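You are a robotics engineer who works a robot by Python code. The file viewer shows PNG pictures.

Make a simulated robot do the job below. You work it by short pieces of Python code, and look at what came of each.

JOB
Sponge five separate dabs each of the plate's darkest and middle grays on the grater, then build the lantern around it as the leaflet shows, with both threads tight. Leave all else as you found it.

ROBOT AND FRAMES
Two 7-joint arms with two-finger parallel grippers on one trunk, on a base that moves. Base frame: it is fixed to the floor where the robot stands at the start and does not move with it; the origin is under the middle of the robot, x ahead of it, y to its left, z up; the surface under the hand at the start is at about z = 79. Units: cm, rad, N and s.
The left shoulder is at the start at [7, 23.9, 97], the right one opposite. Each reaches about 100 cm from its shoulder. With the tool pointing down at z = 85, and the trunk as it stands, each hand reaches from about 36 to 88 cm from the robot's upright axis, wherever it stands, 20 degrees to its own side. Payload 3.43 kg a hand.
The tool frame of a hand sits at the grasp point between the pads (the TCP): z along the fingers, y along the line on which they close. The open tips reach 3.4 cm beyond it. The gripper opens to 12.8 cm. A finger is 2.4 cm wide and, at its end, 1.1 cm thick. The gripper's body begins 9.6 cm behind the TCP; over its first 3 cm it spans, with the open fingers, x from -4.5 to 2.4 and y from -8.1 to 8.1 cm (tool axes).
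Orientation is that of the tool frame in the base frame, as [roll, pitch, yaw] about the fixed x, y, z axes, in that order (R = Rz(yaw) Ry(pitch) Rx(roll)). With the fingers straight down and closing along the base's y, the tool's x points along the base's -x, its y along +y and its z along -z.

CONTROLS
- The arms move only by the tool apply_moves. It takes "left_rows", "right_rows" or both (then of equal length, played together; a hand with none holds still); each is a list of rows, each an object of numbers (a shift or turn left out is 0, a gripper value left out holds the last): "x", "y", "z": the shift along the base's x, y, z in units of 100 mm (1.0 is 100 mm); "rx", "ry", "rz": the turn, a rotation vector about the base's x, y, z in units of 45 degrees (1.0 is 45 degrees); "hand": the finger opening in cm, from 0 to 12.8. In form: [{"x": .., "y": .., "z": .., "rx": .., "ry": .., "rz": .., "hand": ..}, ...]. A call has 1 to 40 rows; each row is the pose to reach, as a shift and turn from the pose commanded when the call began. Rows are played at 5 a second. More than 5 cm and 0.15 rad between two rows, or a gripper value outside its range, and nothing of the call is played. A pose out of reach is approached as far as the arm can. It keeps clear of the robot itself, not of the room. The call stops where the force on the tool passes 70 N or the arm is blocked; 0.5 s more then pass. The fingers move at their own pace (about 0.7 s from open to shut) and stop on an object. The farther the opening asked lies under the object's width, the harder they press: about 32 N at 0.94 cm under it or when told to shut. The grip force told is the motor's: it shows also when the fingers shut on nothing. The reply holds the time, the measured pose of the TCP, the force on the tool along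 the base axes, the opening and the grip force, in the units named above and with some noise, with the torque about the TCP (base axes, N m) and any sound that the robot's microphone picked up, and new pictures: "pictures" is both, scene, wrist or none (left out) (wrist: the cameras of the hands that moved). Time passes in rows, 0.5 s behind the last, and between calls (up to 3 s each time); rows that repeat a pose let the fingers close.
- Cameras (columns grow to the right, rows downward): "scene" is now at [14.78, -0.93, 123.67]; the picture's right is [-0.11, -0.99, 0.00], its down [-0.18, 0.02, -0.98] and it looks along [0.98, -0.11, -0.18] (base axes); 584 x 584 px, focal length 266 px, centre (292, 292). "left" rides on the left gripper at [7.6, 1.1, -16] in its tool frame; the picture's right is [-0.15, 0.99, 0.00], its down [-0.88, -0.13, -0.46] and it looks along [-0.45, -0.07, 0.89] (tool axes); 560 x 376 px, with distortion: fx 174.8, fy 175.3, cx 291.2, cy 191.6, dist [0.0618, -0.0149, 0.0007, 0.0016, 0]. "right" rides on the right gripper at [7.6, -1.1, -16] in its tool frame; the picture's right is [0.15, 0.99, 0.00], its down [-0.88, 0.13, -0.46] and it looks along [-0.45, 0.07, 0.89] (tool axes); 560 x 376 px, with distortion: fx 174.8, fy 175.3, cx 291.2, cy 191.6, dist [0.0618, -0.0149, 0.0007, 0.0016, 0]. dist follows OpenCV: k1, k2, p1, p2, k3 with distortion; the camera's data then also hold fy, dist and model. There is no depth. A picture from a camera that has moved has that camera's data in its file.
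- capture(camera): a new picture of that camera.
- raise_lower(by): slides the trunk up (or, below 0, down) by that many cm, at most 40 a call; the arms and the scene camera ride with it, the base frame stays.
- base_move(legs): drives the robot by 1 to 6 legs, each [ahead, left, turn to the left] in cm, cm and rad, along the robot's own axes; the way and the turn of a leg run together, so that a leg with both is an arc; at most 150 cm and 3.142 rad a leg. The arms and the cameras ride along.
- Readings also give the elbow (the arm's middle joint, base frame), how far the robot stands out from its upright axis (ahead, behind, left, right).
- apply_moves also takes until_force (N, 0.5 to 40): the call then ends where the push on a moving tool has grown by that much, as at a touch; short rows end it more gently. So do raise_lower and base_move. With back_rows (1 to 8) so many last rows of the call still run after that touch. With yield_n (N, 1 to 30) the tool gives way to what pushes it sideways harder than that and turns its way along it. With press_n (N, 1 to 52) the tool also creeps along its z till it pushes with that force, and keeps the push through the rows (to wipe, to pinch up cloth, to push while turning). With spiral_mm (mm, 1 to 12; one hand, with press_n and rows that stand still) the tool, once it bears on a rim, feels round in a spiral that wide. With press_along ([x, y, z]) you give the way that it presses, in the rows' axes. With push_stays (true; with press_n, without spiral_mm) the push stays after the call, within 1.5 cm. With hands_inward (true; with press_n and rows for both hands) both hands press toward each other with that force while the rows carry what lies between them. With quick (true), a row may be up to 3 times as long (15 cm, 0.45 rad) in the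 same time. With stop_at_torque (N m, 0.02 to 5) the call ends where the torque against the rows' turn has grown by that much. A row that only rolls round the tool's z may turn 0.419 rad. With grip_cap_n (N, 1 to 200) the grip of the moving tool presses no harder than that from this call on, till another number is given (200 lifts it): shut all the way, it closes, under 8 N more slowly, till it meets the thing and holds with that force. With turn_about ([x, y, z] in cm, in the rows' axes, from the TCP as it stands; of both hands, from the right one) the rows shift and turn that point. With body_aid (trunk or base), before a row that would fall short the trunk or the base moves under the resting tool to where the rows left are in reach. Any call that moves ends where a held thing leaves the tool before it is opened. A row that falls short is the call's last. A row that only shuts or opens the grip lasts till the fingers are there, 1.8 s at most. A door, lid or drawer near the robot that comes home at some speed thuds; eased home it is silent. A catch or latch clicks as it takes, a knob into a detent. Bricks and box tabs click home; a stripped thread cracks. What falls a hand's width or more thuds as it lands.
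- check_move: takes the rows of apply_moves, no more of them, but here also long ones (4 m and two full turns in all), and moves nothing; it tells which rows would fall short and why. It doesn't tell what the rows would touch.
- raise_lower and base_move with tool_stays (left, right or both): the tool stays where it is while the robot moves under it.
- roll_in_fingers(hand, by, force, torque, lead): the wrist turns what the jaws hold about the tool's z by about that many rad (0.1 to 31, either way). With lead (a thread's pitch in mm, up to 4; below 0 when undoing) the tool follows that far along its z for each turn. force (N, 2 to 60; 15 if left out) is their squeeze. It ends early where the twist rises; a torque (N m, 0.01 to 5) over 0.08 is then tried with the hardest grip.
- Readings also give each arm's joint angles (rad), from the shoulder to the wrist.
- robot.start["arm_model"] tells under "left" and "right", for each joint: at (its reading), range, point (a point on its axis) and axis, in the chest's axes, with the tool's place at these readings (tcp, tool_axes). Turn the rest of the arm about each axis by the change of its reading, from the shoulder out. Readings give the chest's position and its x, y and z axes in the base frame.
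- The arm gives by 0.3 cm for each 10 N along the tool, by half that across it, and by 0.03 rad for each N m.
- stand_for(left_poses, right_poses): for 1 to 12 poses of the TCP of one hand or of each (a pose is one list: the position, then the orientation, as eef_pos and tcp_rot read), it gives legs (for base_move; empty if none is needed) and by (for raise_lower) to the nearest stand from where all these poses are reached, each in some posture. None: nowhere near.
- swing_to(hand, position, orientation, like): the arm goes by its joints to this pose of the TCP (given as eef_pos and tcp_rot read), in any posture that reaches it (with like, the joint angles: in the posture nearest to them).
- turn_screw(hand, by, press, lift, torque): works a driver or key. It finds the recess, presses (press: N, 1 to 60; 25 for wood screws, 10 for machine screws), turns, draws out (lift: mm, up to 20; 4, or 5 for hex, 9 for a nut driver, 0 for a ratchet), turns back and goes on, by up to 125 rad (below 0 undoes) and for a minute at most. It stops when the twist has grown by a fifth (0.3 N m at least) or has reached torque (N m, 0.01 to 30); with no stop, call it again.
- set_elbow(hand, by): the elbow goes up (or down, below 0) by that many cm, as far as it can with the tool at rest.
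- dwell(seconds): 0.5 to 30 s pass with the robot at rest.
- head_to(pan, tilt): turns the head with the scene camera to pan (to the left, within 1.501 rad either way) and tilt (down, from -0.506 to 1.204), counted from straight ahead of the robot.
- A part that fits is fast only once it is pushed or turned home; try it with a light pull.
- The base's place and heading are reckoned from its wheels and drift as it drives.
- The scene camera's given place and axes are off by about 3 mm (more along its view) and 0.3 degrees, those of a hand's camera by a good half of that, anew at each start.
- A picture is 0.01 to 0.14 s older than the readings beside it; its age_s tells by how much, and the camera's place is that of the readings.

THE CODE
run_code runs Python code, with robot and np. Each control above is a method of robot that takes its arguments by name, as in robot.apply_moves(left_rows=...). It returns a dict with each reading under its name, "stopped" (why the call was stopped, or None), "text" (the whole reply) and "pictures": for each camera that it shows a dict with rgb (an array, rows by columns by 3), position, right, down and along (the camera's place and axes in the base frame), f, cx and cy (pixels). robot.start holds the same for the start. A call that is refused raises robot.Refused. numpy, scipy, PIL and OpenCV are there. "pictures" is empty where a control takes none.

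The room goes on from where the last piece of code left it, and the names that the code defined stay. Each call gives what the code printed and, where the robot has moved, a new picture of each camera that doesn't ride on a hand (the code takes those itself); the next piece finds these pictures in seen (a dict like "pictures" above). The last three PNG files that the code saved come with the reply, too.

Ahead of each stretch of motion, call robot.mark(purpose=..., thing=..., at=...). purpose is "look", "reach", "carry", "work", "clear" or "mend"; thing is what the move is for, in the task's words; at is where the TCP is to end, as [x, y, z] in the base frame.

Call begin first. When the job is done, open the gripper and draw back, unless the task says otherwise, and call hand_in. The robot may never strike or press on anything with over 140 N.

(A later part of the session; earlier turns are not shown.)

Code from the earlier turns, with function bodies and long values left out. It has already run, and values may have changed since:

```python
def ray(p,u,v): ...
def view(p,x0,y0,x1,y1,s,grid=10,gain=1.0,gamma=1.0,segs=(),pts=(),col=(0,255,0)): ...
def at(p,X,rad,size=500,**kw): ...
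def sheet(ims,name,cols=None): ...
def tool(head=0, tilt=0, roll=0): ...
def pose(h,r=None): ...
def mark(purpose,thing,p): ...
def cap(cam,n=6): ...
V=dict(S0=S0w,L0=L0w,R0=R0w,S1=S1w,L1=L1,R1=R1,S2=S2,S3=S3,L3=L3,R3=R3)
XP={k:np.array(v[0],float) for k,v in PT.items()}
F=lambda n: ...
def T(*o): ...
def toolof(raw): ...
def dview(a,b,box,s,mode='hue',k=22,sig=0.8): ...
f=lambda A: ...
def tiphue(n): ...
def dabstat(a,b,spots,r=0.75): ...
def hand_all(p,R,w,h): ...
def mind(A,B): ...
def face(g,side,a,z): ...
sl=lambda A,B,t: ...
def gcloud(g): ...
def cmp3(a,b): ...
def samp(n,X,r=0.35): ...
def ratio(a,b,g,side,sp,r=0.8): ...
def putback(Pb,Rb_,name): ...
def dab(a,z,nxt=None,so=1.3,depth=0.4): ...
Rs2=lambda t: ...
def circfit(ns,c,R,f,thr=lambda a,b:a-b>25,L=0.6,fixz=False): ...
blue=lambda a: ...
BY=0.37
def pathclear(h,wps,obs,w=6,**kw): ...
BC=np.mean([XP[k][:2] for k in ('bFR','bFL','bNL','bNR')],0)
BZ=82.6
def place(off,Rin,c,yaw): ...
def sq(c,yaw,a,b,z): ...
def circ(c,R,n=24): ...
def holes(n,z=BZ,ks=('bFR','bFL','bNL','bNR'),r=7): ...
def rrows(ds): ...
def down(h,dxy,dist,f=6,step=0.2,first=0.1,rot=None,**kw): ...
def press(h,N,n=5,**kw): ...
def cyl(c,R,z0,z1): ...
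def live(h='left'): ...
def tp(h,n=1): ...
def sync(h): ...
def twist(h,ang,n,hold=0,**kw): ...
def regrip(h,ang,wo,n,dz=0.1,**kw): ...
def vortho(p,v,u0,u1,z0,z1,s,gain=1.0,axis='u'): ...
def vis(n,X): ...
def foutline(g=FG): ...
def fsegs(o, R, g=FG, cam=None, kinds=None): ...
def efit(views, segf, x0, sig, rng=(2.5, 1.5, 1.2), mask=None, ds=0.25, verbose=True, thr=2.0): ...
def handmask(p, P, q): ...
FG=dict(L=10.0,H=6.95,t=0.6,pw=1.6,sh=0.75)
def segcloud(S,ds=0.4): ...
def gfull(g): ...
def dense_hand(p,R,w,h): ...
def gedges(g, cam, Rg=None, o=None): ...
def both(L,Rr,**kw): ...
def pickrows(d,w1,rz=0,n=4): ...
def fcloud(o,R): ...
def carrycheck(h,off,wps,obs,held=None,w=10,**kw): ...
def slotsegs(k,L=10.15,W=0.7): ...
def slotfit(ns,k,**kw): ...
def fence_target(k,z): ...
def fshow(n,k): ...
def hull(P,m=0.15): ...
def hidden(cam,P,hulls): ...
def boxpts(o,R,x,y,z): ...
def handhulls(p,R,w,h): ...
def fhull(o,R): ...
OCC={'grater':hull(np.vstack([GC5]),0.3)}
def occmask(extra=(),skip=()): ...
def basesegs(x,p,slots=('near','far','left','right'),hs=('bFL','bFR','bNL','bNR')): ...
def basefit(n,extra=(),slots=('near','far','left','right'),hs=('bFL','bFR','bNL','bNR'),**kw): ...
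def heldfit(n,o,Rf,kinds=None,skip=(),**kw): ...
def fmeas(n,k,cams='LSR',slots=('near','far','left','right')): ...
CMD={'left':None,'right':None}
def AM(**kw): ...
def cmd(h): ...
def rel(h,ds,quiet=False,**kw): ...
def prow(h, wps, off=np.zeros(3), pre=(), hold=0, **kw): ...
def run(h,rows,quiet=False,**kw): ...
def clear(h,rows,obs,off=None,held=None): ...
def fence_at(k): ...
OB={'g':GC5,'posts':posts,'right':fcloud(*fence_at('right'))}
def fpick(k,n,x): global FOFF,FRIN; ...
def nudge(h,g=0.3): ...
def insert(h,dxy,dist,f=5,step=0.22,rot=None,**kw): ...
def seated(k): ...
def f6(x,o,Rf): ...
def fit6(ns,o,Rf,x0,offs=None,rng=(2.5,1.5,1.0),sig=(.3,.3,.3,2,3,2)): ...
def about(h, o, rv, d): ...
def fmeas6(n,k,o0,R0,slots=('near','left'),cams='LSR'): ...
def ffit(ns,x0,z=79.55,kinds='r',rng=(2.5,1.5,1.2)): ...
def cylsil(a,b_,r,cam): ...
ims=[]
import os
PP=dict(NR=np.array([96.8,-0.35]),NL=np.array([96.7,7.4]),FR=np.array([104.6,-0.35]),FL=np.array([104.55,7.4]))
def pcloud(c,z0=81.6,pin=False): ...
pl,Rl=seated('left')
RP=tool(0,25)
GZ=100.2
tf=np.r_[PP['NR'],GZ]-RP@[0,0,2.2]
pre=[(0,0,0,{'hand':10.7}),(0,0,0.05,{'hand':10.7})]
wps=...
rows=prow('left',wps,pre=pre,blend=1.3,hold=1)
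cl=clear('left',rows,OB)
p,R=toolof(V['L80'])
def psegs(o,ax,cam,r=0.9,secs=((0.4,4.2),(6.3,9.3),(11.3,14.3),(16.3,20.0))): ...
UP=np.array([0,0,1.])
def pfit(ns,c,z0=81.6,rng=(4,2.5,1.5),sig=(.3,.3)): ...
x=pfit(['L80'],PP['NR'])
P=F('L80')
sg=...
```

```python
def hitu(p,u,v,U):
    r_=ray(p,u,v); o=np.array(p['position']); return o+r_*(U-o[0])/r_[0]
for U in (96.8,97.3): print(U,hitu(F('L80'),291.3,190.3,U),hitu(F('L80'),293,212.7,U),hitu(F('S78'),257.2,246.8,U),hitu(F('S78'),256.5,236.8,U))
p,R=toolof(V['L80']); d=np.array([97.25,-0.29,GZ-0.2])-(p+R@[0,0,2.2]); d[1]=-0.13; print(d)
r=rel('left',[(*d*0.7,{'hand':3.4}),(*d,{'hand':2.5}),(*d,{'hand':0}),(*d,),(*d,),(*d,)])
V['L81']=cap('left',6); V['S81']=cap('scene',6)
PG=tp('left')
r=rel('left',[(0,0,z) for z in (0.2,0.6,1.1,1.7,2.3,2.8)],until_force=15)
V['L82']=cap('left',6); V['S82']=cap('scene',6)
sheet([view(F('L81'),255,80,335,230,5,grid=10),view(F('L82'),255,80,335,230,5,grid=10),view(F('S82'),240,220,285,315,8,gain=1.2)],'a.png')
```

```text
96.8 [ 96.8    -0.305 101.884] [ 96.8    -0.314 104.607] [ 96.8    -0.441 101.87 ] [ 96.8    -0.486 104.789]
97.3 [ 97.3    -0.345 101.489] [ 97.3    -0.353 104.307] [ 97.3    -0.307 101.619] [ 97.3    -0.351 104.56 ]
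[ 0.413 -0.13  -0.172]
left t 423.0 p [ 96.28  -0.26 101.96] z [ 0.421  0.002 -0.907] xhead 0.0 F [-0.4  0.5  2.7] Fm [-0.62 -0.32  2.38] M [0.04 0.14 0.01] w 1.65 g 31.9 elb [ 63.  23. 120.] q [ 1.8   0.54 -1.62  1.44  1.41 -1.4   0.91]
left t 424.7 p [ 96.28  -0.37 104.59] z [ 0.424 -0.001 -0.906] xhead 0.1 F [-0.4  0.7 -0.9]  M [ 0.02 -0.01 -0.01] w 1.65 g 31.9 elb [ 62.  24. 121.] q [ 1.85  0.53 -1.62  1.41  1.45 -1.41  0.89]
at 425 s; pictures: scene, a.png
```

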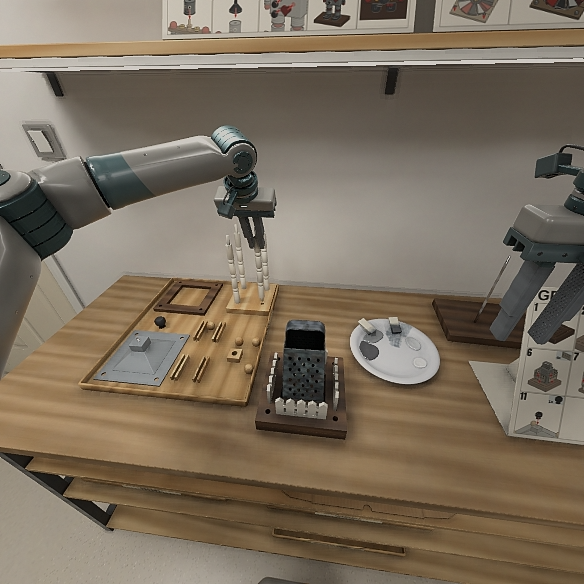

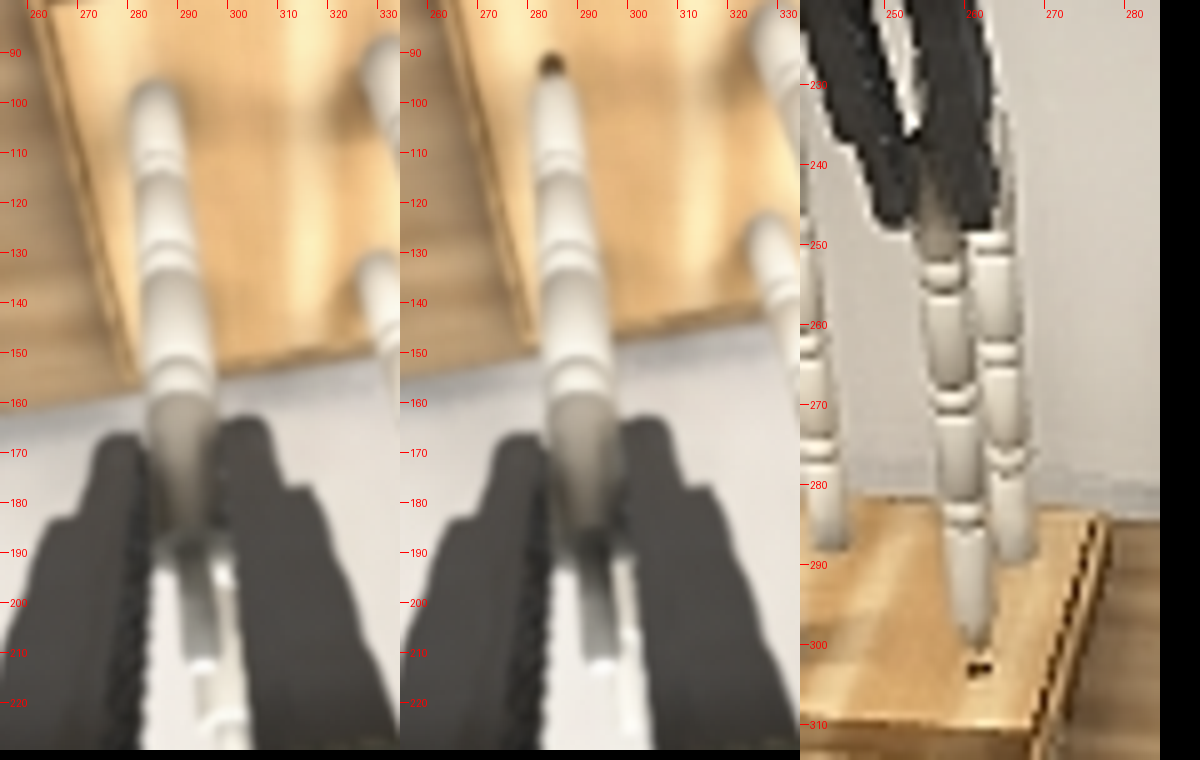

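```python
POFF=PG[1].T@(np.array([97.28,-0.3,79.8])-PG[0]); POFF[1]=0; PAX=PG[1].T@UP; PAX[1]=0; PAX/=np.linalg.norm(PAX); print(POFF,PAX)
def pheld(): 
    a=np.cross(PAX,[0,1,0]); a/=np.linalg.norm(a); M=np.c_[a,np.cross(PAX,a),PAX]; return POFF+(pcloud([0,0],1.8,True))@M.T
OB.pop('pNR'); nudge('left',0.5)
pl,Rl=cmd('left'); f0=pl+Rl@POFF
Rt=tool(0,np.degrees(np.arctan2(-PAX[0],-PAX[2])))
c=np.r_[XP['bFR'][:2],83.05]
wps=[(f0+[-3,-1.5,1.2],Rt),([84,-17,84.4],Rt),(c+[2.6,-2,1.6],Rt),(c+[0,0,1.5],Rt),(c,Rt)]
rows=prow('left',wps,POFF,blend=0.8,hold=1); cl=clear('left',rows,OB,held=pheld()); print(len(rows),cl)
assert cl['far'][2]>0.7 and cl['right'][2]>0.7
mark('carry','post',c-Rt@POFF-[0,0,2.2])
r=run('left',rows); nudge('left')
def snap(n,k=6):
    for cam,c_ in zip('LSR',('left','scene','right')): V[cam+n]=cap(c_,k)
snap('83')
def pmodel(o,ax,cam):
    # o: tip of the lower pin
    return psegs(o+1.8*ax,ax,cam,0.88)+cylsil(o+0.25*ax,o+1.3*ax,0.45,cam)
def ring(c,ax,r_,n=20):
    a=np.cross(ax,[0,1,0]); a/=np.linalg.norm(a); b_=np.cross(ax,a); return [c+r_*(np.cos(t)*a+np.sin(t)*b_) for t in np.linspace(0,2*np.pi,n+1)]
def pshow(n,k,o,ax,offs=None):
    ims=[]
    for s in (1,0):
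        for cam in 'LSR':
            P=F(cam+n); f=(offs or {}).get(P['cam'],0); oo=o+f
            sg=pmodel(oo,ax,P['position'])+[ring(oo,ax,.45),ring(oo+1.8*ax,ax,.88),circ(XP[k]+f,0.5)]
            ims.append(at(P,XP[k]+[0,0,1.5],3.5,600,segs=sg if s else [],gain=1.0 if cam!='S' else 1.3))
    sheet(ims,'a.png',3)
p,R=toolof(V['L83']); o=p+R@POFF; ax=R@PAX; print(o,ax)
pshow('83','bFR',o,ax)
```

```text
[ 8.381  0.    20.572] [-0.423  0.    -0.906]
14 {'g': [5.4, 13, 3.5, 13], 'right': [14.0, 13, 1.0, 13], 'far': [13.9, 13, 1.0, 13], 'near': [18.7, 13, 12.6, 12], 'pNL': [5.8, 1, 7.2, 1], 'pFR': [7.0, 1, 7.4, 1], 'pFL': [9.5, 1, 11.0, 1], 'left': [18.0, 13, 12.2, 7]}
left t 428.4 p [ 73.98 -22.63 105.31] z [ 0.424 -0.001 -0.906] xhead -0.0 F [-0.4  0.2 -0.7]  M [ 0.03  0.   -0.03] w 1.65 g 32.6 elb [ 64.  11. 127.] q [ 1.96  0.24 -1.57  1.93  1.52 -1.58  1.7 ]
[ 75.173 -22.751  83.049] [-0.001  0.     1.   ]
at 428 s; pictures: scene, a.png
```

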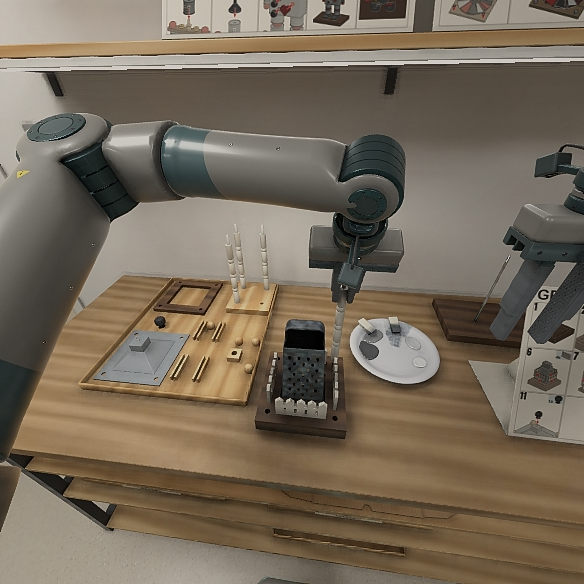

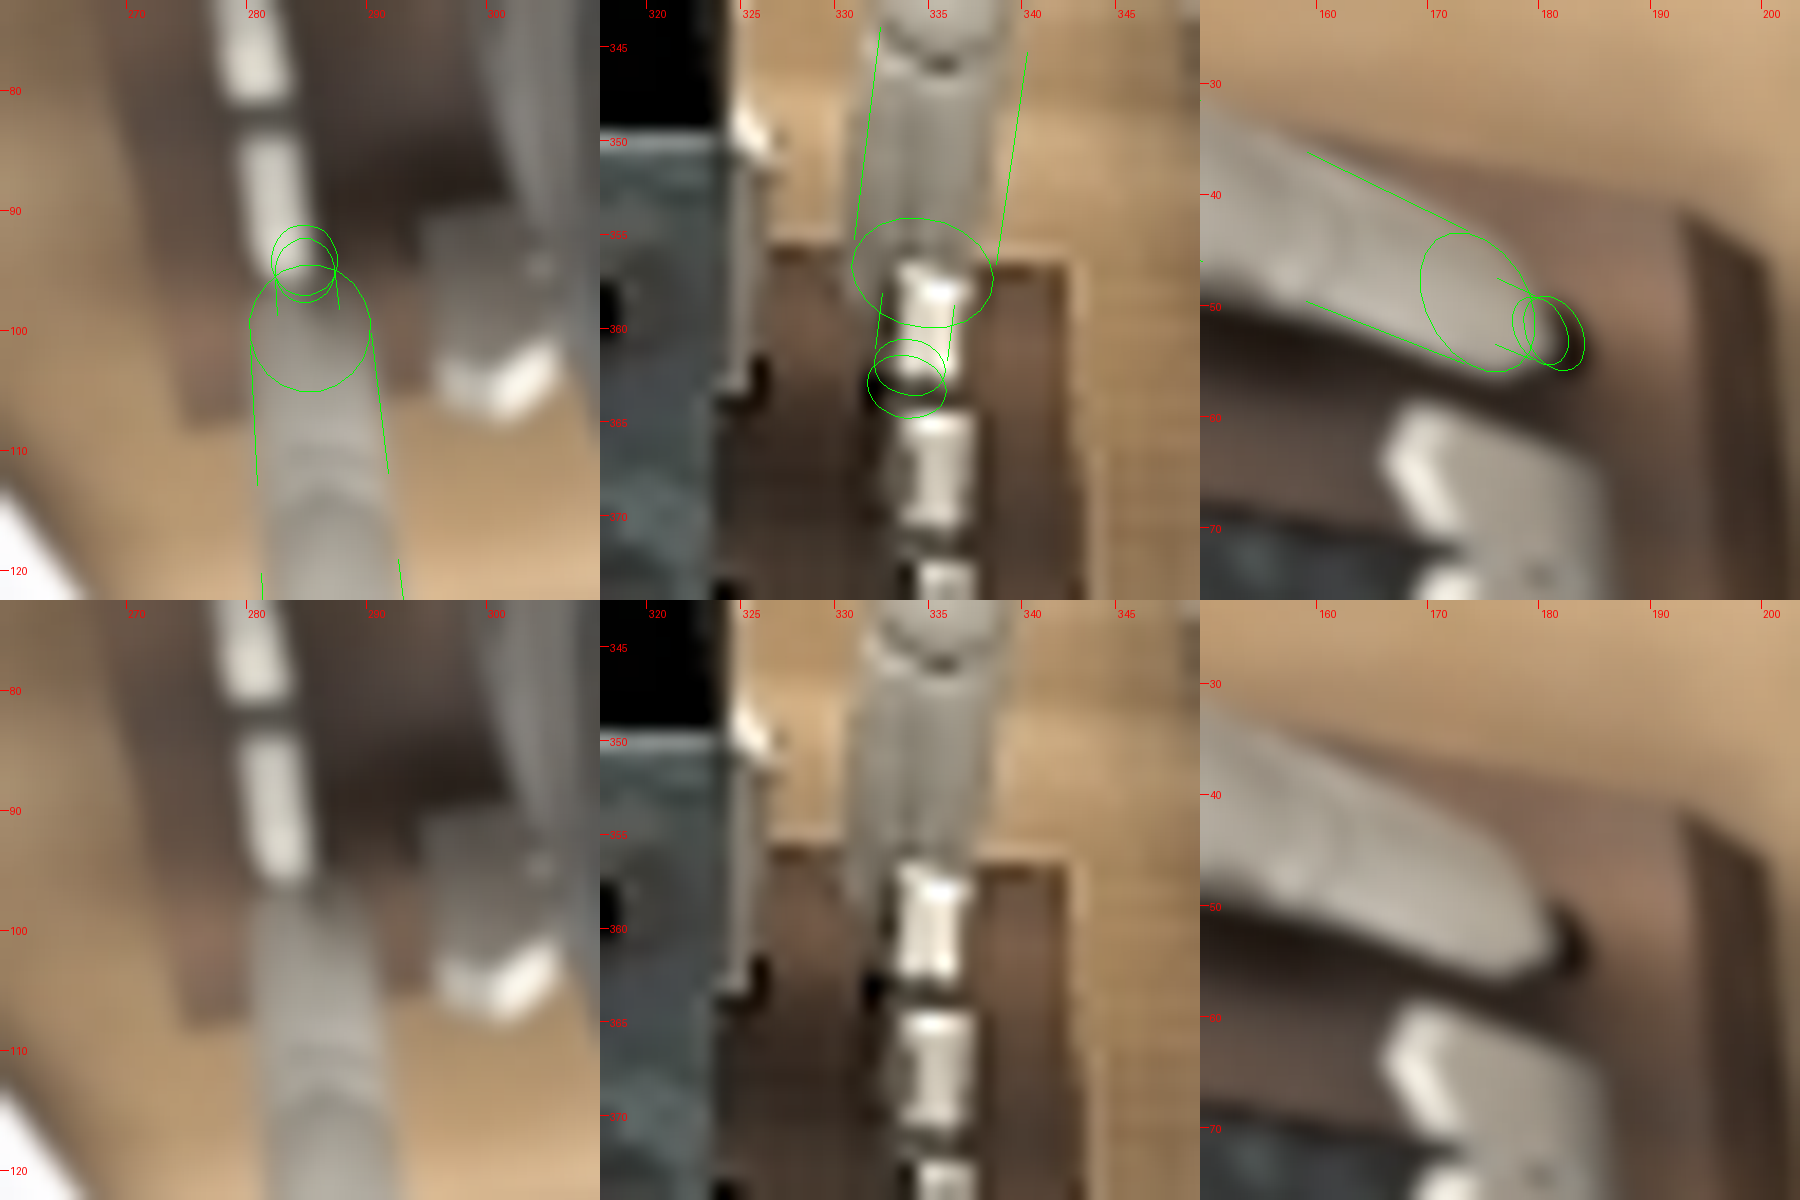

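```python
def sceneoffs(n,extra=(),cams='LSR'):
    offs={}
    for cam in cams:
        P=F(cam+n)
        def sf(x,p):
            t=np.r_[x[:2],0]; S=basesegs([x[0],x[1],0],p,(),HS)
            for k in ('near','far','left','right'):
                if k in OCC: S+=fsegs(fence_at(k)[0]+t,fence_at(k)[1],FG,p['position'],'r') if USEF else []
            s=sq(BC[:2]+x[:2],BY,BW,BW,BZ); S+=[[a,b_] for a,b_ in zip(s[:-1],s[1:])]
            return S
        x=efit([P],sf,[0,0],[.15,.15],rng=(1.6,1.1),ds=0.15,mask=occmask(extra),verbose=False); offs[P['cam']]=np.r_[x,0]
    return offs
HS=['bFL','bFR','bNL','bNR']; USEF=False
# size of the base's top
for n in ('S50','L53','L63','R69'):
    P=F(n); ms=lambda p,X,q:handmask(p,X,q)&(~hidden(p['position'],X,[OCC['grater']]) if n=='R69' else True)
    efit([P],lambda x,p:[[a,b_] for s in [sq(BC[:2]+x[:2],BY,x[2],x[2],BZ)] for a,b_ in zip(s[:-1],s[1:])]+basesegs([x[0],x[1],0],p),[0,0,18],[.2,.2,.3],rng=(2,1.2),mask=ms)
```

```text
fit [-0.02   0.002 17.977] res 0.19 [655]
fit [ 0.031 -0.028 18.006] res 0.10 [492]
fit [ 0.014  0.035 17.974] res 0.10 [467]
fit [ 0.147 -0.152 18.047] res 0.14 [526]
at 428 s; pictures: none, as the robot has not moved
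```

```python
BW=18.0
def posthull(o,ax): return hull(np.vstack([ring(o,ax,.9,8),ring(o+25*ax,ax,.9,8)]),0.25)
def pmeas(n,k,cams='LSR'):
    p,R=toolof(V['L'+n]); o=p+R@POFF; ax=R@PAX
    offs=sceneoffs(n,[posthull(o,ax)]); print({k_:v[:2].round(2).tolist() for k_,v in offs.items()})
    def pa(x):
        a=ax+[x[2]/20,x[3]/20,0]; return o+[x[0],x[1],0],a/np.linalg.norm(a)
    def sf(x,P):
        oo,a=pa(x); return psegs(oo+1.8*a+offs[P['cam']],a,P['position'],x[4])
    res={}
    for cs in (cams,'SR','LR'):
        x=efit([F(c_+n) for c_ in cs],sf,[0,0,0,0,0.88],[.3,.3,.3,.3,.03],rng=(2.2,1.5,1.2),mask=occmask(),verbose=True); oo,a=pa(x)
        print(cs,'tip - hole',(oo-XP[k]).round(2),'lean deg',np.degrees(a[:2]).round(2)); res[cs]=(oo,a)
    pshow(n,k,*res[cams],offs); return res[cams]
o,ax=pmeas('83','bFR')
```

```text
{'left': [0.05, -0.15], 'scene': [-0.02, 0.06], 'right': [-0.09, -0.18]}
fit [ 0.113  0.126 -0.181  0.034  0.92 ] res 0.20 [73, 62, 62]
LSR tip - hole [0.06 0.12 0.44] lean deg [-0.55  0.11]
fit [ 0.136  0.129 -0.308  0.004  0.952] res 0.21 [65, 63]
SR tip - hole [0.08 0.13 0.44] lean deg [-0.92  0.02]
fit [ 0.127  0.11  -0.249  0.081  0.933] res 0.25 [74, 63]
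LR tip - hole [0.08 0.11 0.44] lean deg [-0.75  0.24]
at 428 s; pictures: a.png
```

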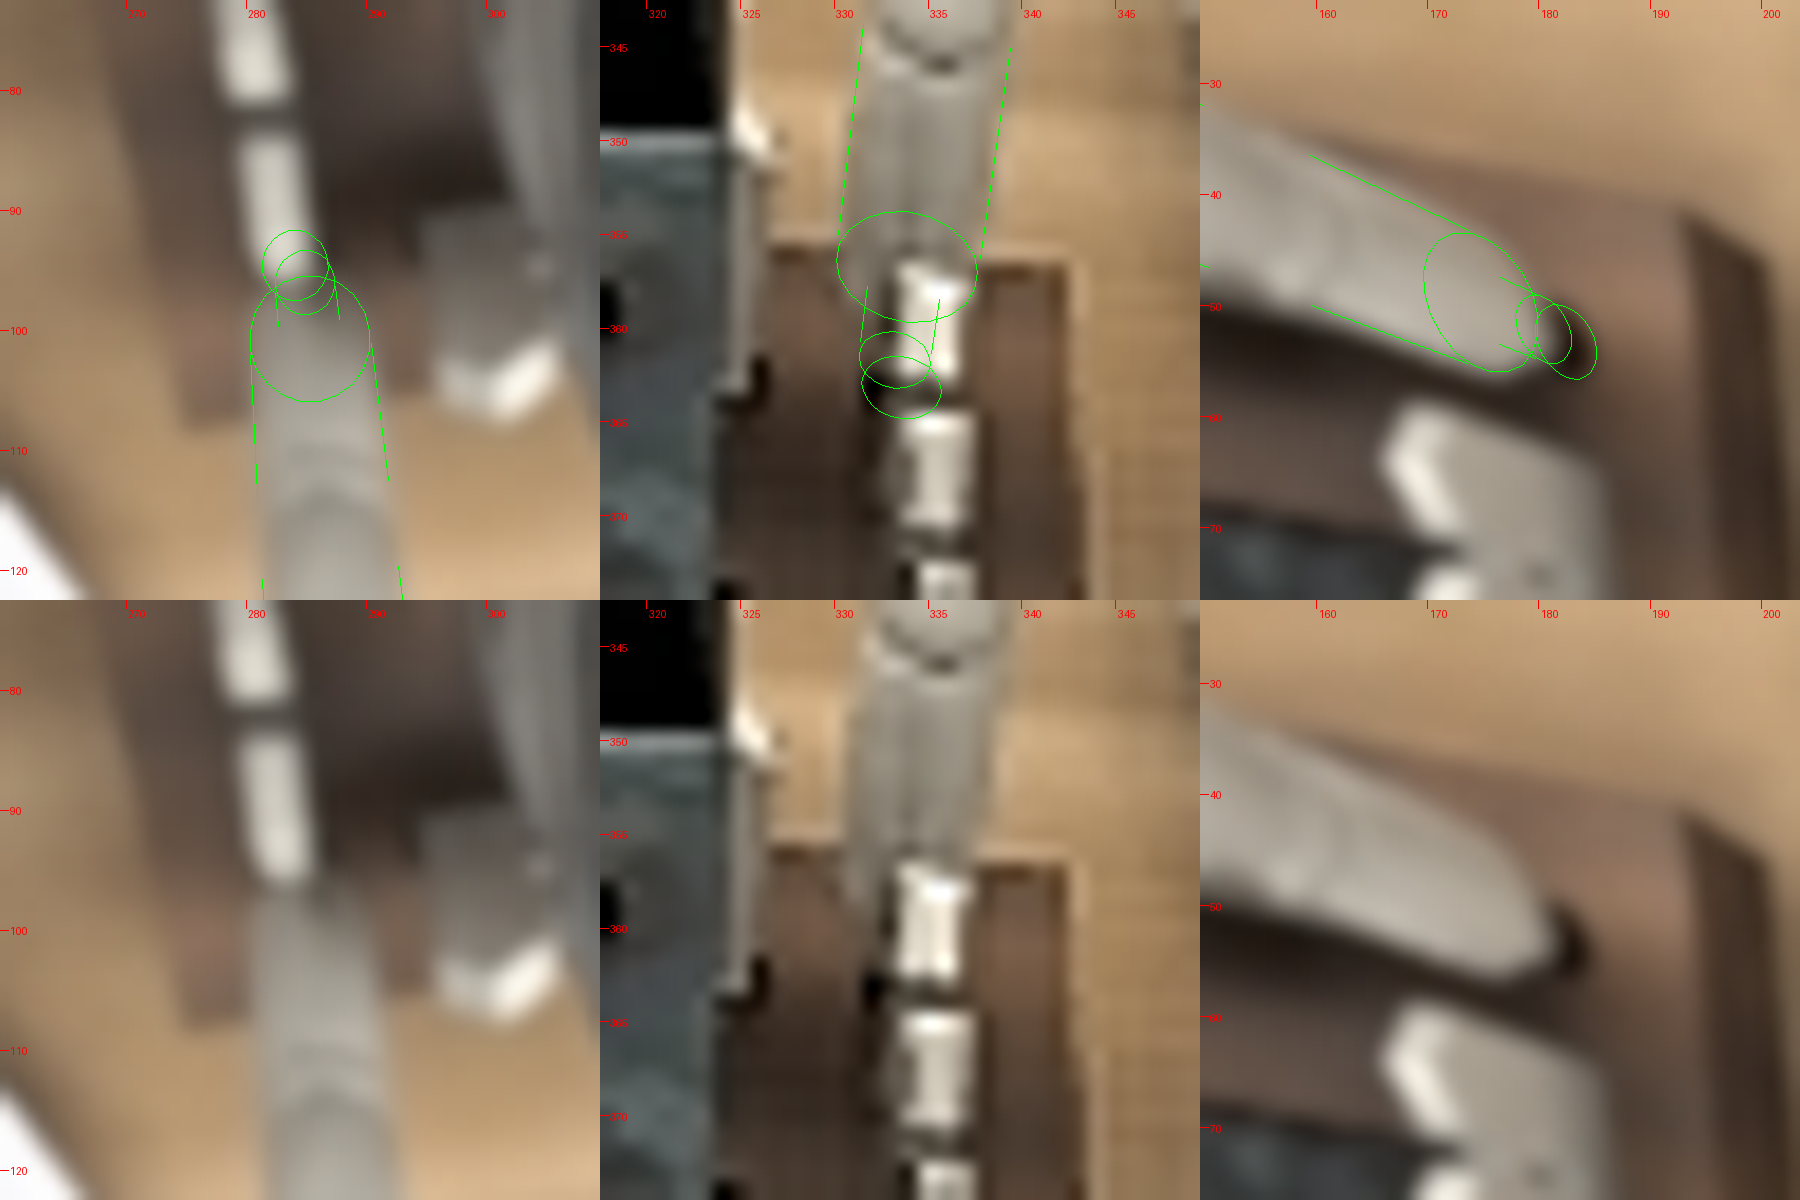

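```python
r=insert('left',(-0.02,-0.12),2.8,f=5)
p,R=tp('left'); print(p+R@POFF)
```

```text
left t 431.8 p [ 74.04 -22.83 102.99] z [ 0.426 -0.001 -0.905] xhead -0.0 F [ 0.  -0.3 -0.2]  M [-0.01 -0.07  0.  ] w 1.65 g 32.5 elb [ 65.  11. 126.] q [ 1.93  0.23 -1.59  1.95  1.48 -1.56  1.72]
  >> ["stopped in row 15 (left hand): the force on the tool changed by as much as was asked; the commanded pose now lies on the row's line, as far along as the tool got"]
[ 75.239 -22.756  80.861]
at 432 s; pictures: scene
```

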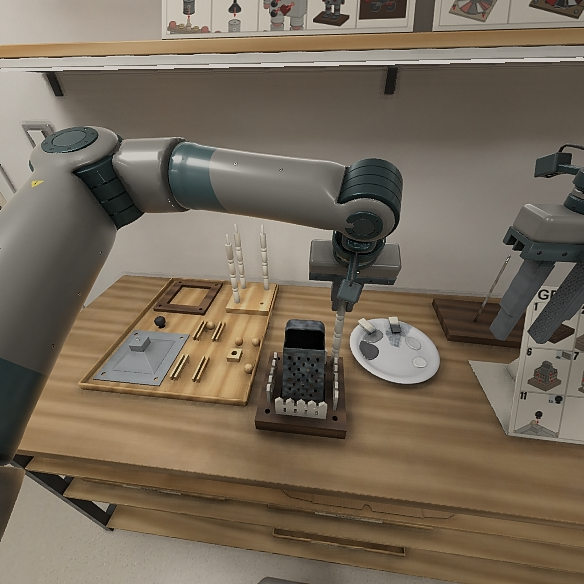

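```python
mark('work','post',tp('left')[0])
r=press('left',20,6,press_along=[0,0,-1])
p,R=tp('left'); print(p+R@POFF)
r=rel('left',[(0,0,0.55),(0,0,0.95),(0,0,0.95),(0,0,0.95),(0,0,0.95)])
p,R=tp('left'); print(p+R@POFF)
snap('84'); o,ax=pmeas('84','bFR')
```

```text
left t 433.2 p [ 73.93 -22.72 103.  ] z [ 0.431 -0.    -0.902] xhead 0.0 F [ 0.2  0.5 19.7] Fm [-0.31  0.47 16.31] M [ 0.13 -0.06 -0.01] w 1.65 g 32.2 elb [ 65.  11. 126.] q [ 1.92  0.23 -1.59  1.95  1.47 -1.57  1.72]
   moved [-0.11  0.12  0.01]
[ 75.251 -22.887  80.908]
left t 434.4 p [ 73.97 -22.62 103.18] z [ 0.427 -0.003 -0.904] xhead 0.1 F [ 0.6 -0.9  0.2] Fm [ 0.22 -0.25 -0.42] M [-0.11 -0.05 -0.02] w 1.65 g 32.1 elb [ 65.  12. 126.] q [ 1.92  0.24 -1.59  1.96  1.48 -1.57  1.72]
[ 75.199 -22.795  80.912]
{'left': [0.05, -0.06], 'scene': [-0.02, 0.08], 'right': [-0.09, -0.19]}
fit [-0.034  0.075  0.008 -0.014  0.923] res 0.16 [74, 58, 66]
LSR tip - hole [-0.06  0.03 -1.7 ] lean deg [-0.13  0.13]
fit [-0.015  0.076 -0.062 -0.017  0.941] res 0.19 [59, 66]
SR tip - hole [-0.04  0.03 -1.7 ] lean deg [-0.33  0.12]
fit [-0.022  0.069 -0.036 -0.     0.931] res 0.18 [74, 66]
LR tip - hole [-0.05  0.02 -1.7 ] lean deg [-0.25  0.17]
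at 434 s; pictures: scene, a.png
```

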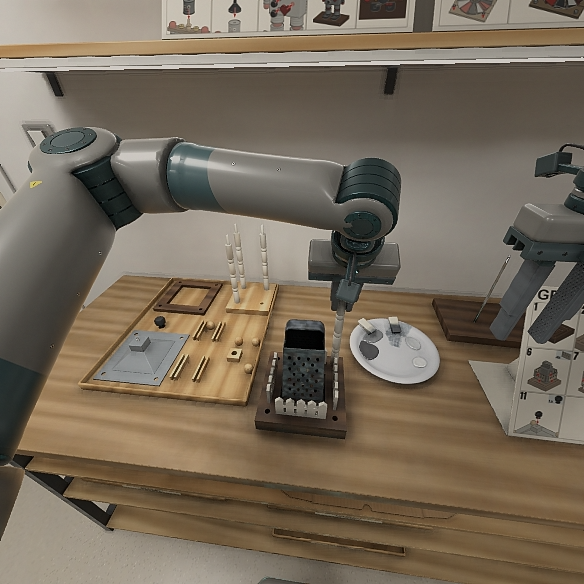

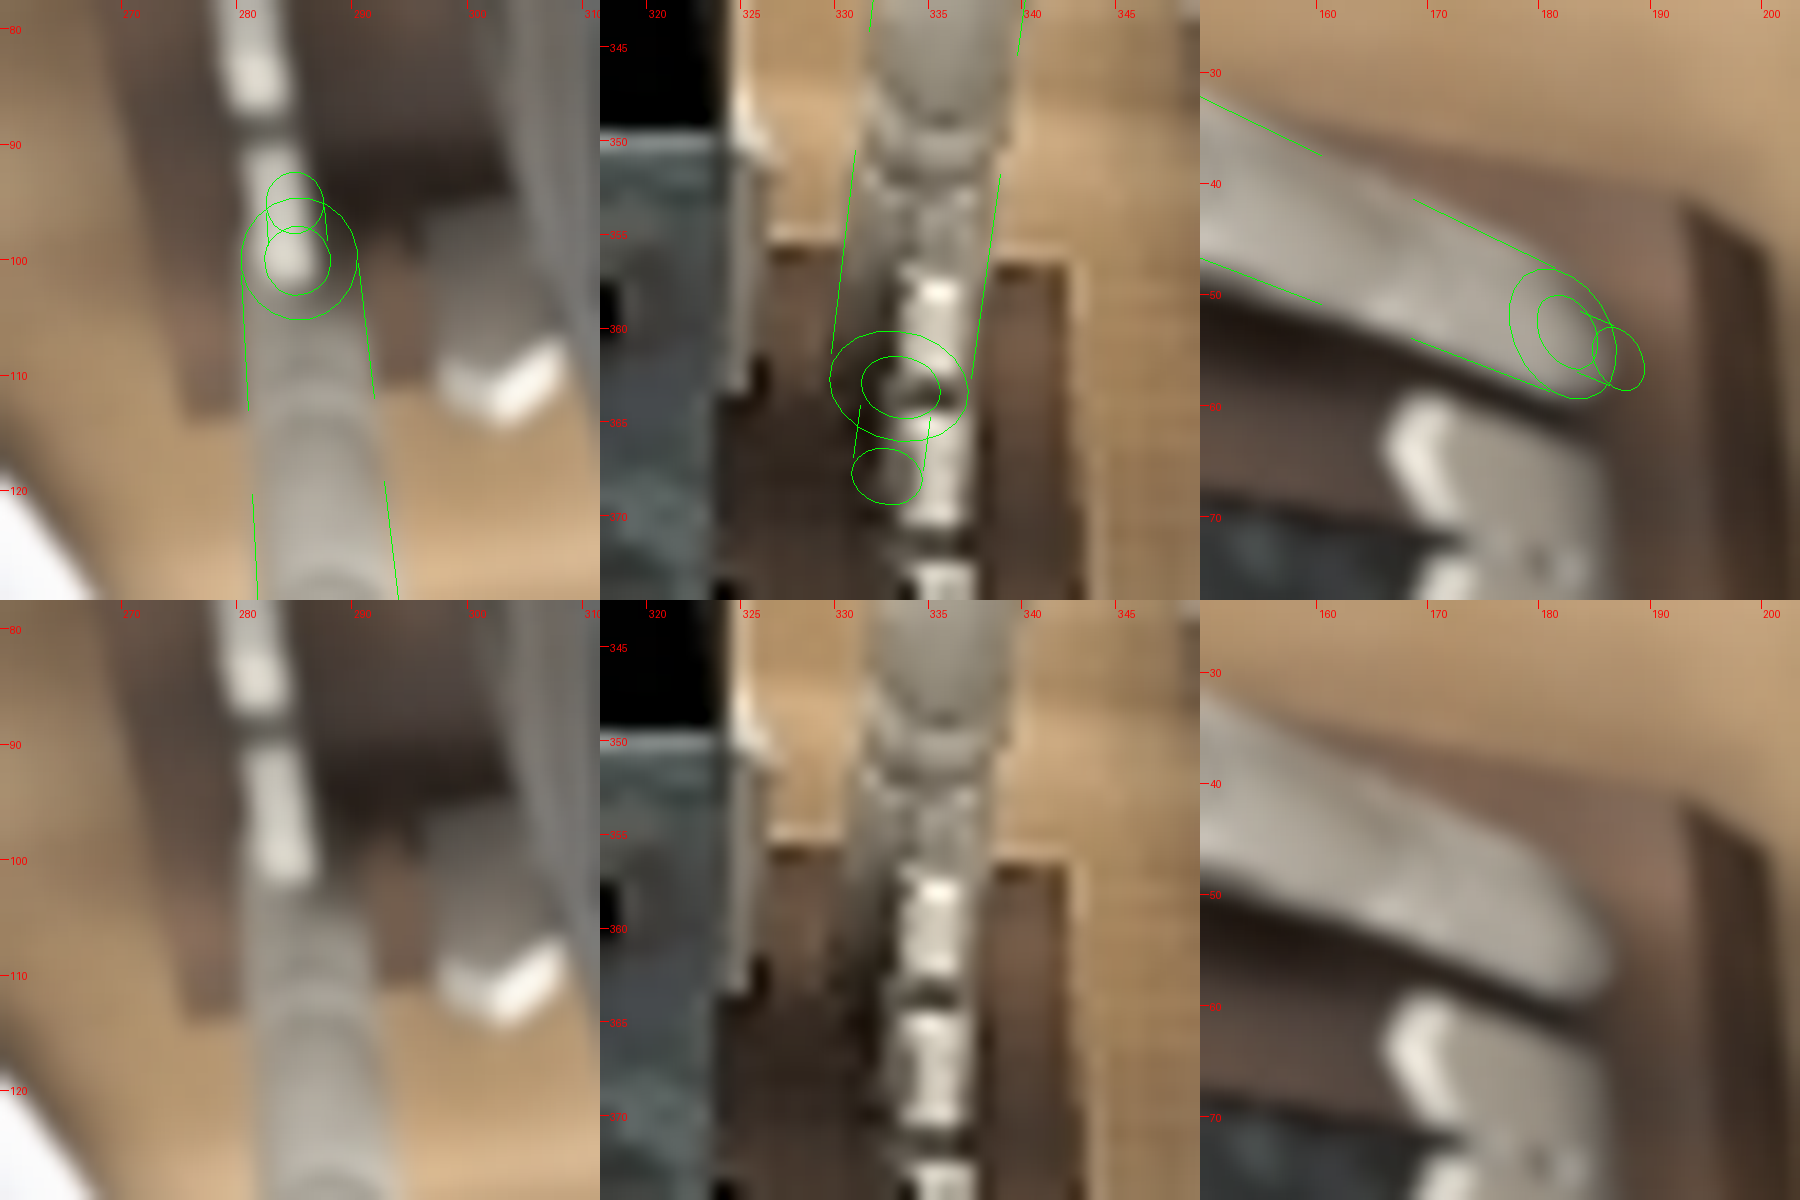

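```python
PP=dict(NL=np.array([97.25,7.45]),FR=np.array([105.0,-0.3]),FL=np.array([104.95,7.5]))
for k in PP: OB['p'+k]=pcloud(PP[k])
def pseated(k):
    OB[k]=pcloud(XP[k],82.6); OCC[k]=posthull(XP[k],UP); HS.remove(k)
    p,R=tp('left'); m=0.5*(p+pose('left')[0]); t=XP[k]-R@POFF; CMD['left']=(np.r_[0.5*(m[:2]+t[:2]),m[2]],R); return CMD['left']
pl,Rl=pseated('bFR')
RP=tool(0,25); GZ=100.0
tf=np.r_[PP['NL'],GZ]-RP@[0,0,2.2]
pre=[(0,0,-0.22),(0,0,-0.22,{'hand':3.6}),(0,0,-0.2,{'hand':4.2})]
wps=[(pl+[-1,0,7.3],Rl,4.6),([80,-9,110],RP,4.6),(tf+[-7,-0.5,4.5],RP,4.6),(tf+[-3,0,1.8],RP,4.6),(tf,RP,4.6)]
rows=prow('left',wps,pre=pre,blend=1.3,hold=1); cl=clear('left',rows[2:],OB); print(len(rows),cl)
assert cl['g'][0]>1.2 and cl['pNL'][0]>1 and cl['bFR'][0]>0.9
mark('reach','post',tf)
r=run('left',rows); nudge('left')
def plook(n,k):
    V['L'+n]=cap('left',6); V['S'+n]=cap('scene',4); P=F('L'+n); p,R=toolof(V['L'+n])
    x=pfit(['L'+n],PP[k],sig=(0.05,0.3))
    sg=psegs(np.r_[x[:2],81.6],UP,P['position'])+[circ([x[0],x[1],z],r_) for z,r_ in ((81.6,.9),(101.6,.9),(104.45,.42))]
    sheet([view(P,240,70,350,235,5,grid=10,segs=sg),at(F('S'+n),[68.4,-16,93],16,825,gain=1.3,segs=sum([psegs(XP[j],UP,F('S'+n)['position']) for j in ('bFR','bFL','bNR','bNL') if j in OB],[]))],'a.png')
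    d=np.r_[x[:2],GZ]-(p+R@[0,0,2.2]); print('post - pads',d.round(2),'cmd',(np.r_[PP[k],GZ]-CMD['left'][0]-CMD['left'][1]@[0,0,2.2]).round(2)); return d
d=plook('85','NL')
```

```text
21 {'g': [4.2, 1], 'right': [12.3, 1], 'far': [12.1, 1], 'near': [17.3, 1], 'pNL': [1.4, 16], 'pFR': [6.6, 17], 'pFL': [5.6, 17], 'left': [15.7, 1], 'bFR': [1.2, 1]}
left t 439.5 p [ 96.3    7.48 101.93] z [ 0.419 -0.001 -0.908] xhead -0.1 F [-0.1  0.3  1.2]  M [ 0.   -0.03  0.  ] w 4.64 g 0.1 elb [ 60.  29. 118.] q [ 1.77  0.67 -1.58  1.44  1.41 -1.4   0.78]
fit [97.252  7.631  0.894] res 0.25 [98]
post - pads [ 0.09  0.18 -0.06] cmd [ 0.01 -0.   -0.  ]
at 440 s; pictures: scene, a.png
```

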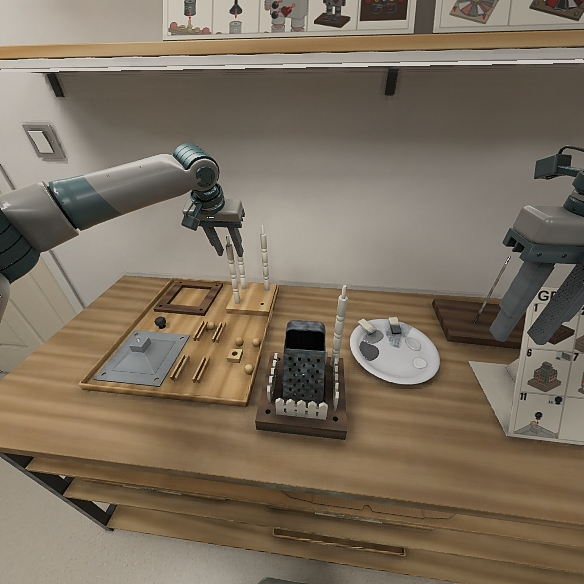

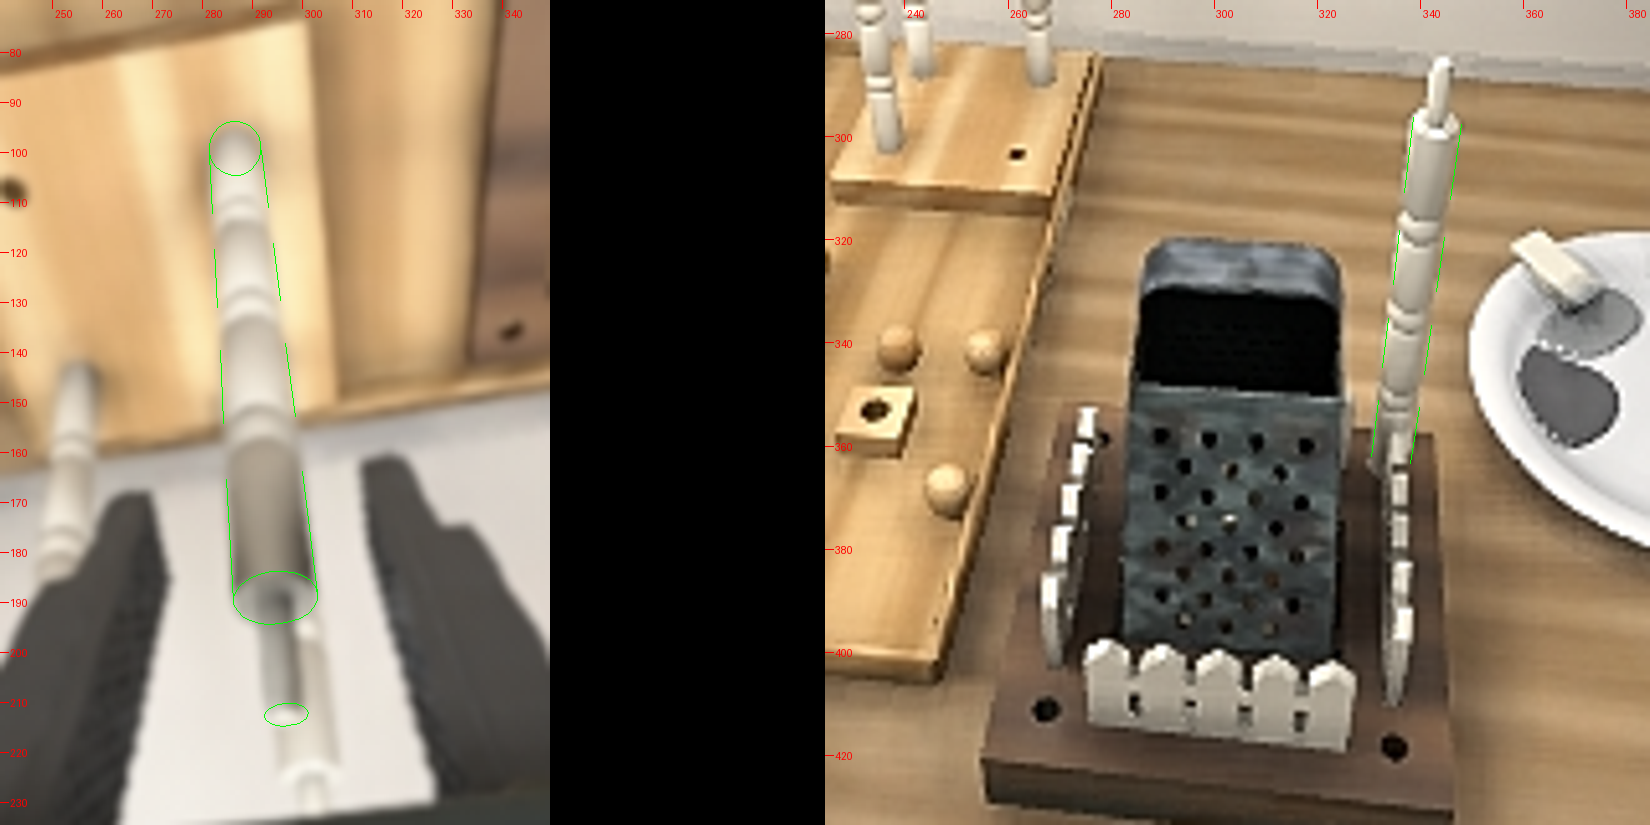

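```python
def pcarry(n,k,hole,d,via,ap):
    global POFF,PAX
    d=np.array([d[0]*0.6,d[1]*0.85,d[2]*0.5])
    r=rel('left',[(*d*0.7,{'hand':3.4}),(*d,{'hand':2.5}),(*d,{'hand':0}),(*d,),(*d,),(*d,)]); nudge('left')
    assert 1.5<r['left_width']<1.8
    OB.pop('p'+k); pl,Rl=cmd('left')
    POFF=np.array([8.42,0,20.55]); PAX=np.array([-0.4226,0,-0.9063]); f0=pl+Rl@POFF
    Rt=tool(0,25); c=np.r_[XP[hole][:2],83.05]
    pre=[(0,0,z) for z in (0.3,0.8,1.4,2.1,2.6)]
    wps=[(f0+[-2,0,3.4],Rt)]+[(v,Rt) for v in via]+[(c+np.r_[ap,1.6],Rt),(c+[0,0,1.5],Rt),(c,Rt)]
    rows=prow('left',wps,POFF,pre=pre,blend=0.8,hold=1); cl=clear('left',rows,OB,held=pheld()); print(len(rows),cl)
    assert min(min(v[0],v[2]) for v in cl.values())>0.7
    mark('carry','post',c-Rt@POFF-[0,0,2.2])
    r=run('left',rows); nudge('left'); snap(n); return pmeas(n,hole)
o,ax=pcarry('86','NL','bFL',d,[[86,1,84.6]],[2.6,2.2])
```

```text
left t 441.0 p [ 96.41   7.58 101.91] z [ 0.417 -0.001 -0.909] xhead -0.1 F [-0.1  0.   0.5] Fm [-0.23  0.73  0.47] M [ 0.08  0.09 -0.04] w 1.64 g 32.1 elb [ 60.  29. 118.] q [ 1.77  0.67 -1.58  1.43  1.41 -1.4   0.78]
17 {'g': [5.4, 15, 3.5, 15], 'right': [18.0, 15, 12.6, 15], 'far': [13.9, 15, 1.0, 15], 'near': [18.8, 15, 12.6, 15], 'pFR': [7.6, 2, 9.2, 2], 'pFL': [5.2, 2, 5.7, 2], 'left': [14.0, 15, 1.0, 15], 'bFR': [10.1, 15, 11.8, 15]}
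left t 444.6 p [ 74.09  -9.15 105.15] z [ 0.418 -0.002 -0.909] xhead -0.1 F [ 0.4 -0.1 -0.4]  M [0.01 0.01 0.01] w 1.64 g 32.6 elb [ 61.  25. 125.] q [ 1.93  0.56 -1.53  2.12  1.51 -1.6   1.56]
{'left': [0.07, 0.01], 'scene': [-0.01, 0.07], 'right': [0.05, -0.23]}
fit [ 0.075  0.039 -0.163 -0.049  0.891] res 0.19 [75, 71, 54]
LSR tip - hole [-0.03 -0.02  0.51] lean deg [-0.15 -0.07]
fit [ 0.069 -0.038 -0.169  0.089  0.867] res 0.19 [67, 54]
SR tip - hole [-0.03 -0.1   0.51] lean deg [-0.17  0.32]
fit [ 0.069  0.067 -0.145 -0.098  0.89 ] res 0.12 [74, 54]
LR tip - hole [-0.03  0.    0.51] lean deg [-0.1  -0.22]
at 445 s; pictures: scene, a.png
```

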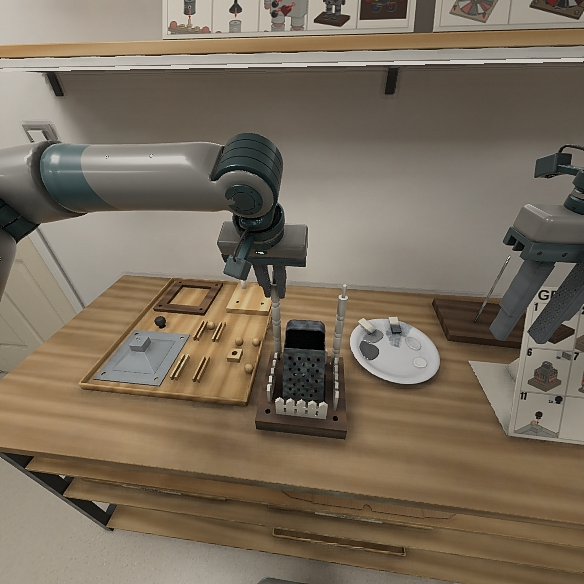

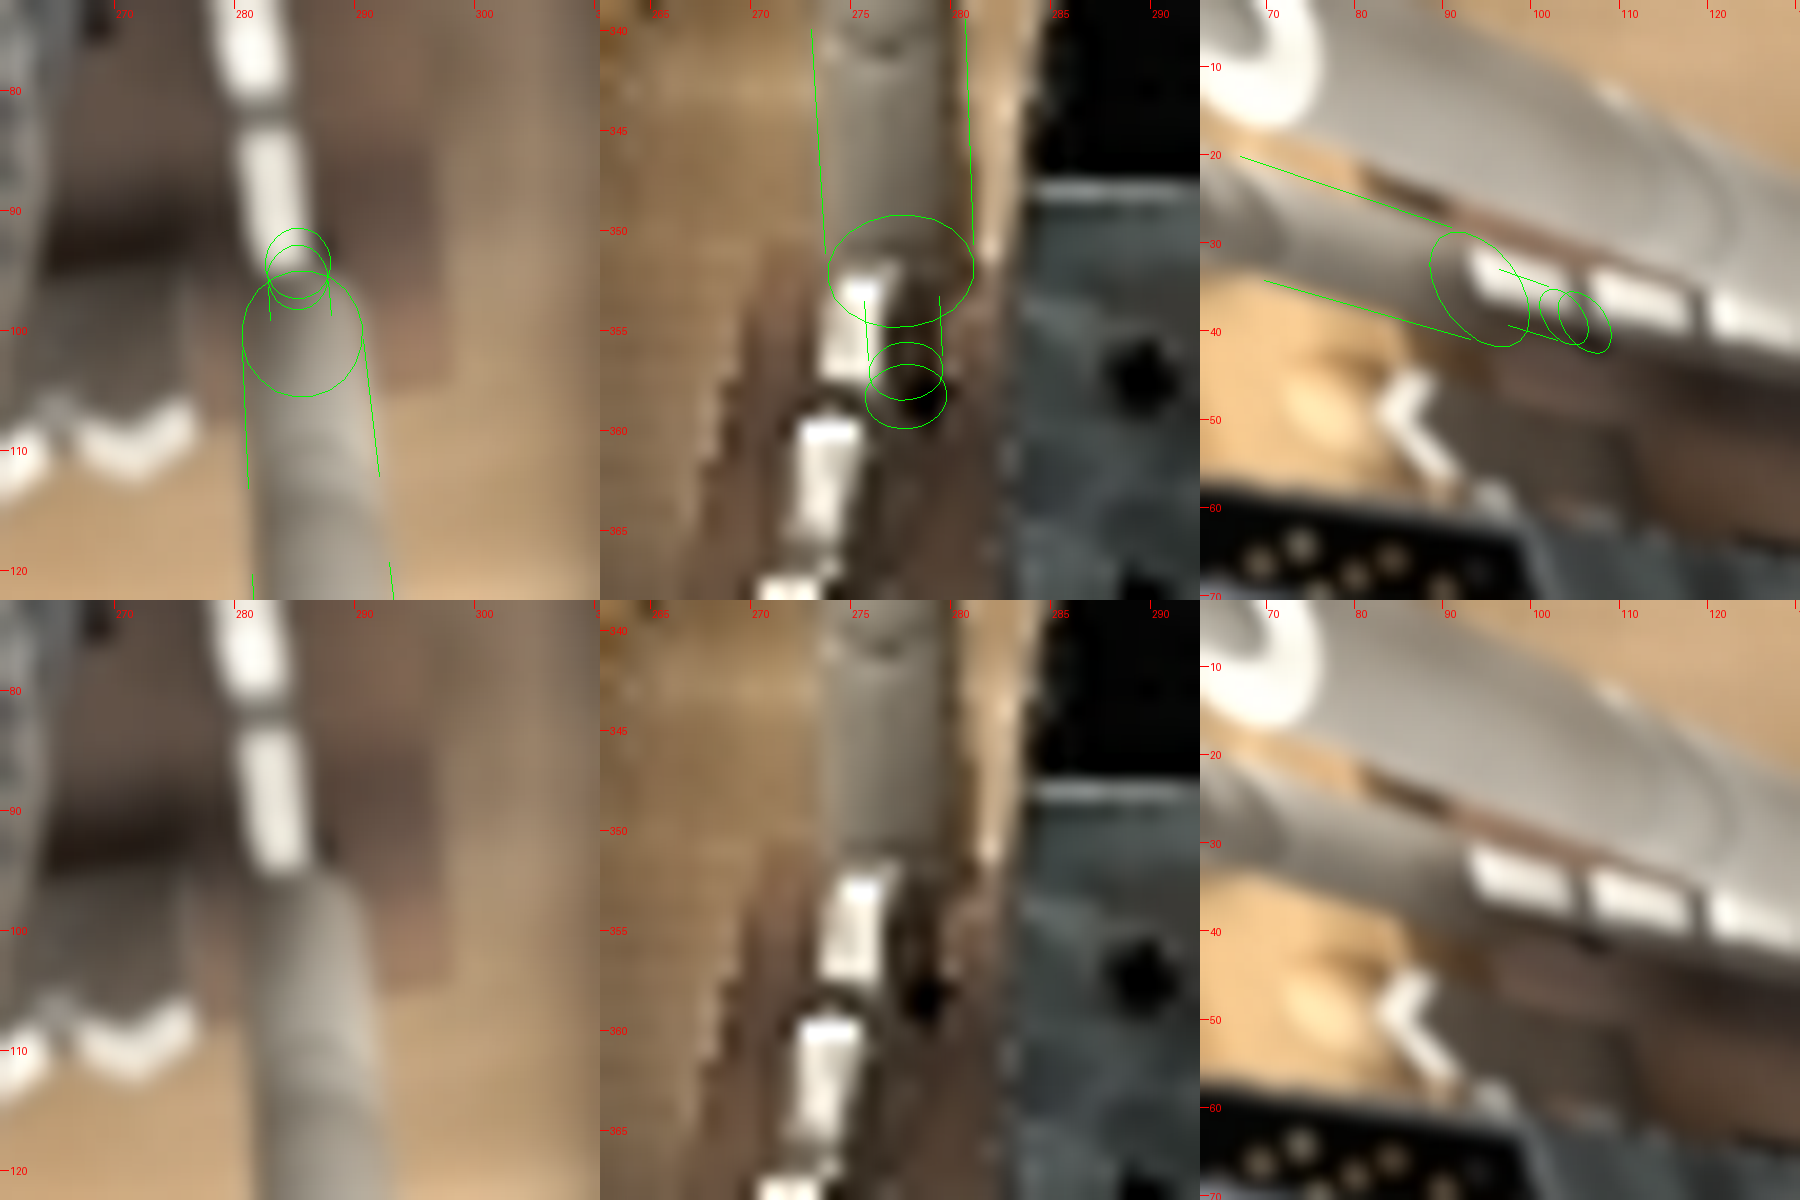

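```python
r=insert('left',(0.02,-0.01),2.85,f=6)
p,R=tp('left'); print(p+R@POFF)
```

```text
left t 448.2 p [ 74.16  -9.23 102.84] z [ 0.42   0.    -0.908] xhead -0.0 F [ 0.6  1.1 -0.5]  M [ 0.01 -0.    0.  ] w 1.64 g 32.5 elb [ 61.  24. 123.] q [ 1.9   0.56 -1.57  2.14  1.47 -1.57  1.58]
  >> ["stopped in row 15 (left hand): the force on the tool changed by as much as was asked; the commanded pose now lies on the row's line, as far along as the tool got"]
[75.132 -9.262 80.709]
at 448 s; pictures: scene
```

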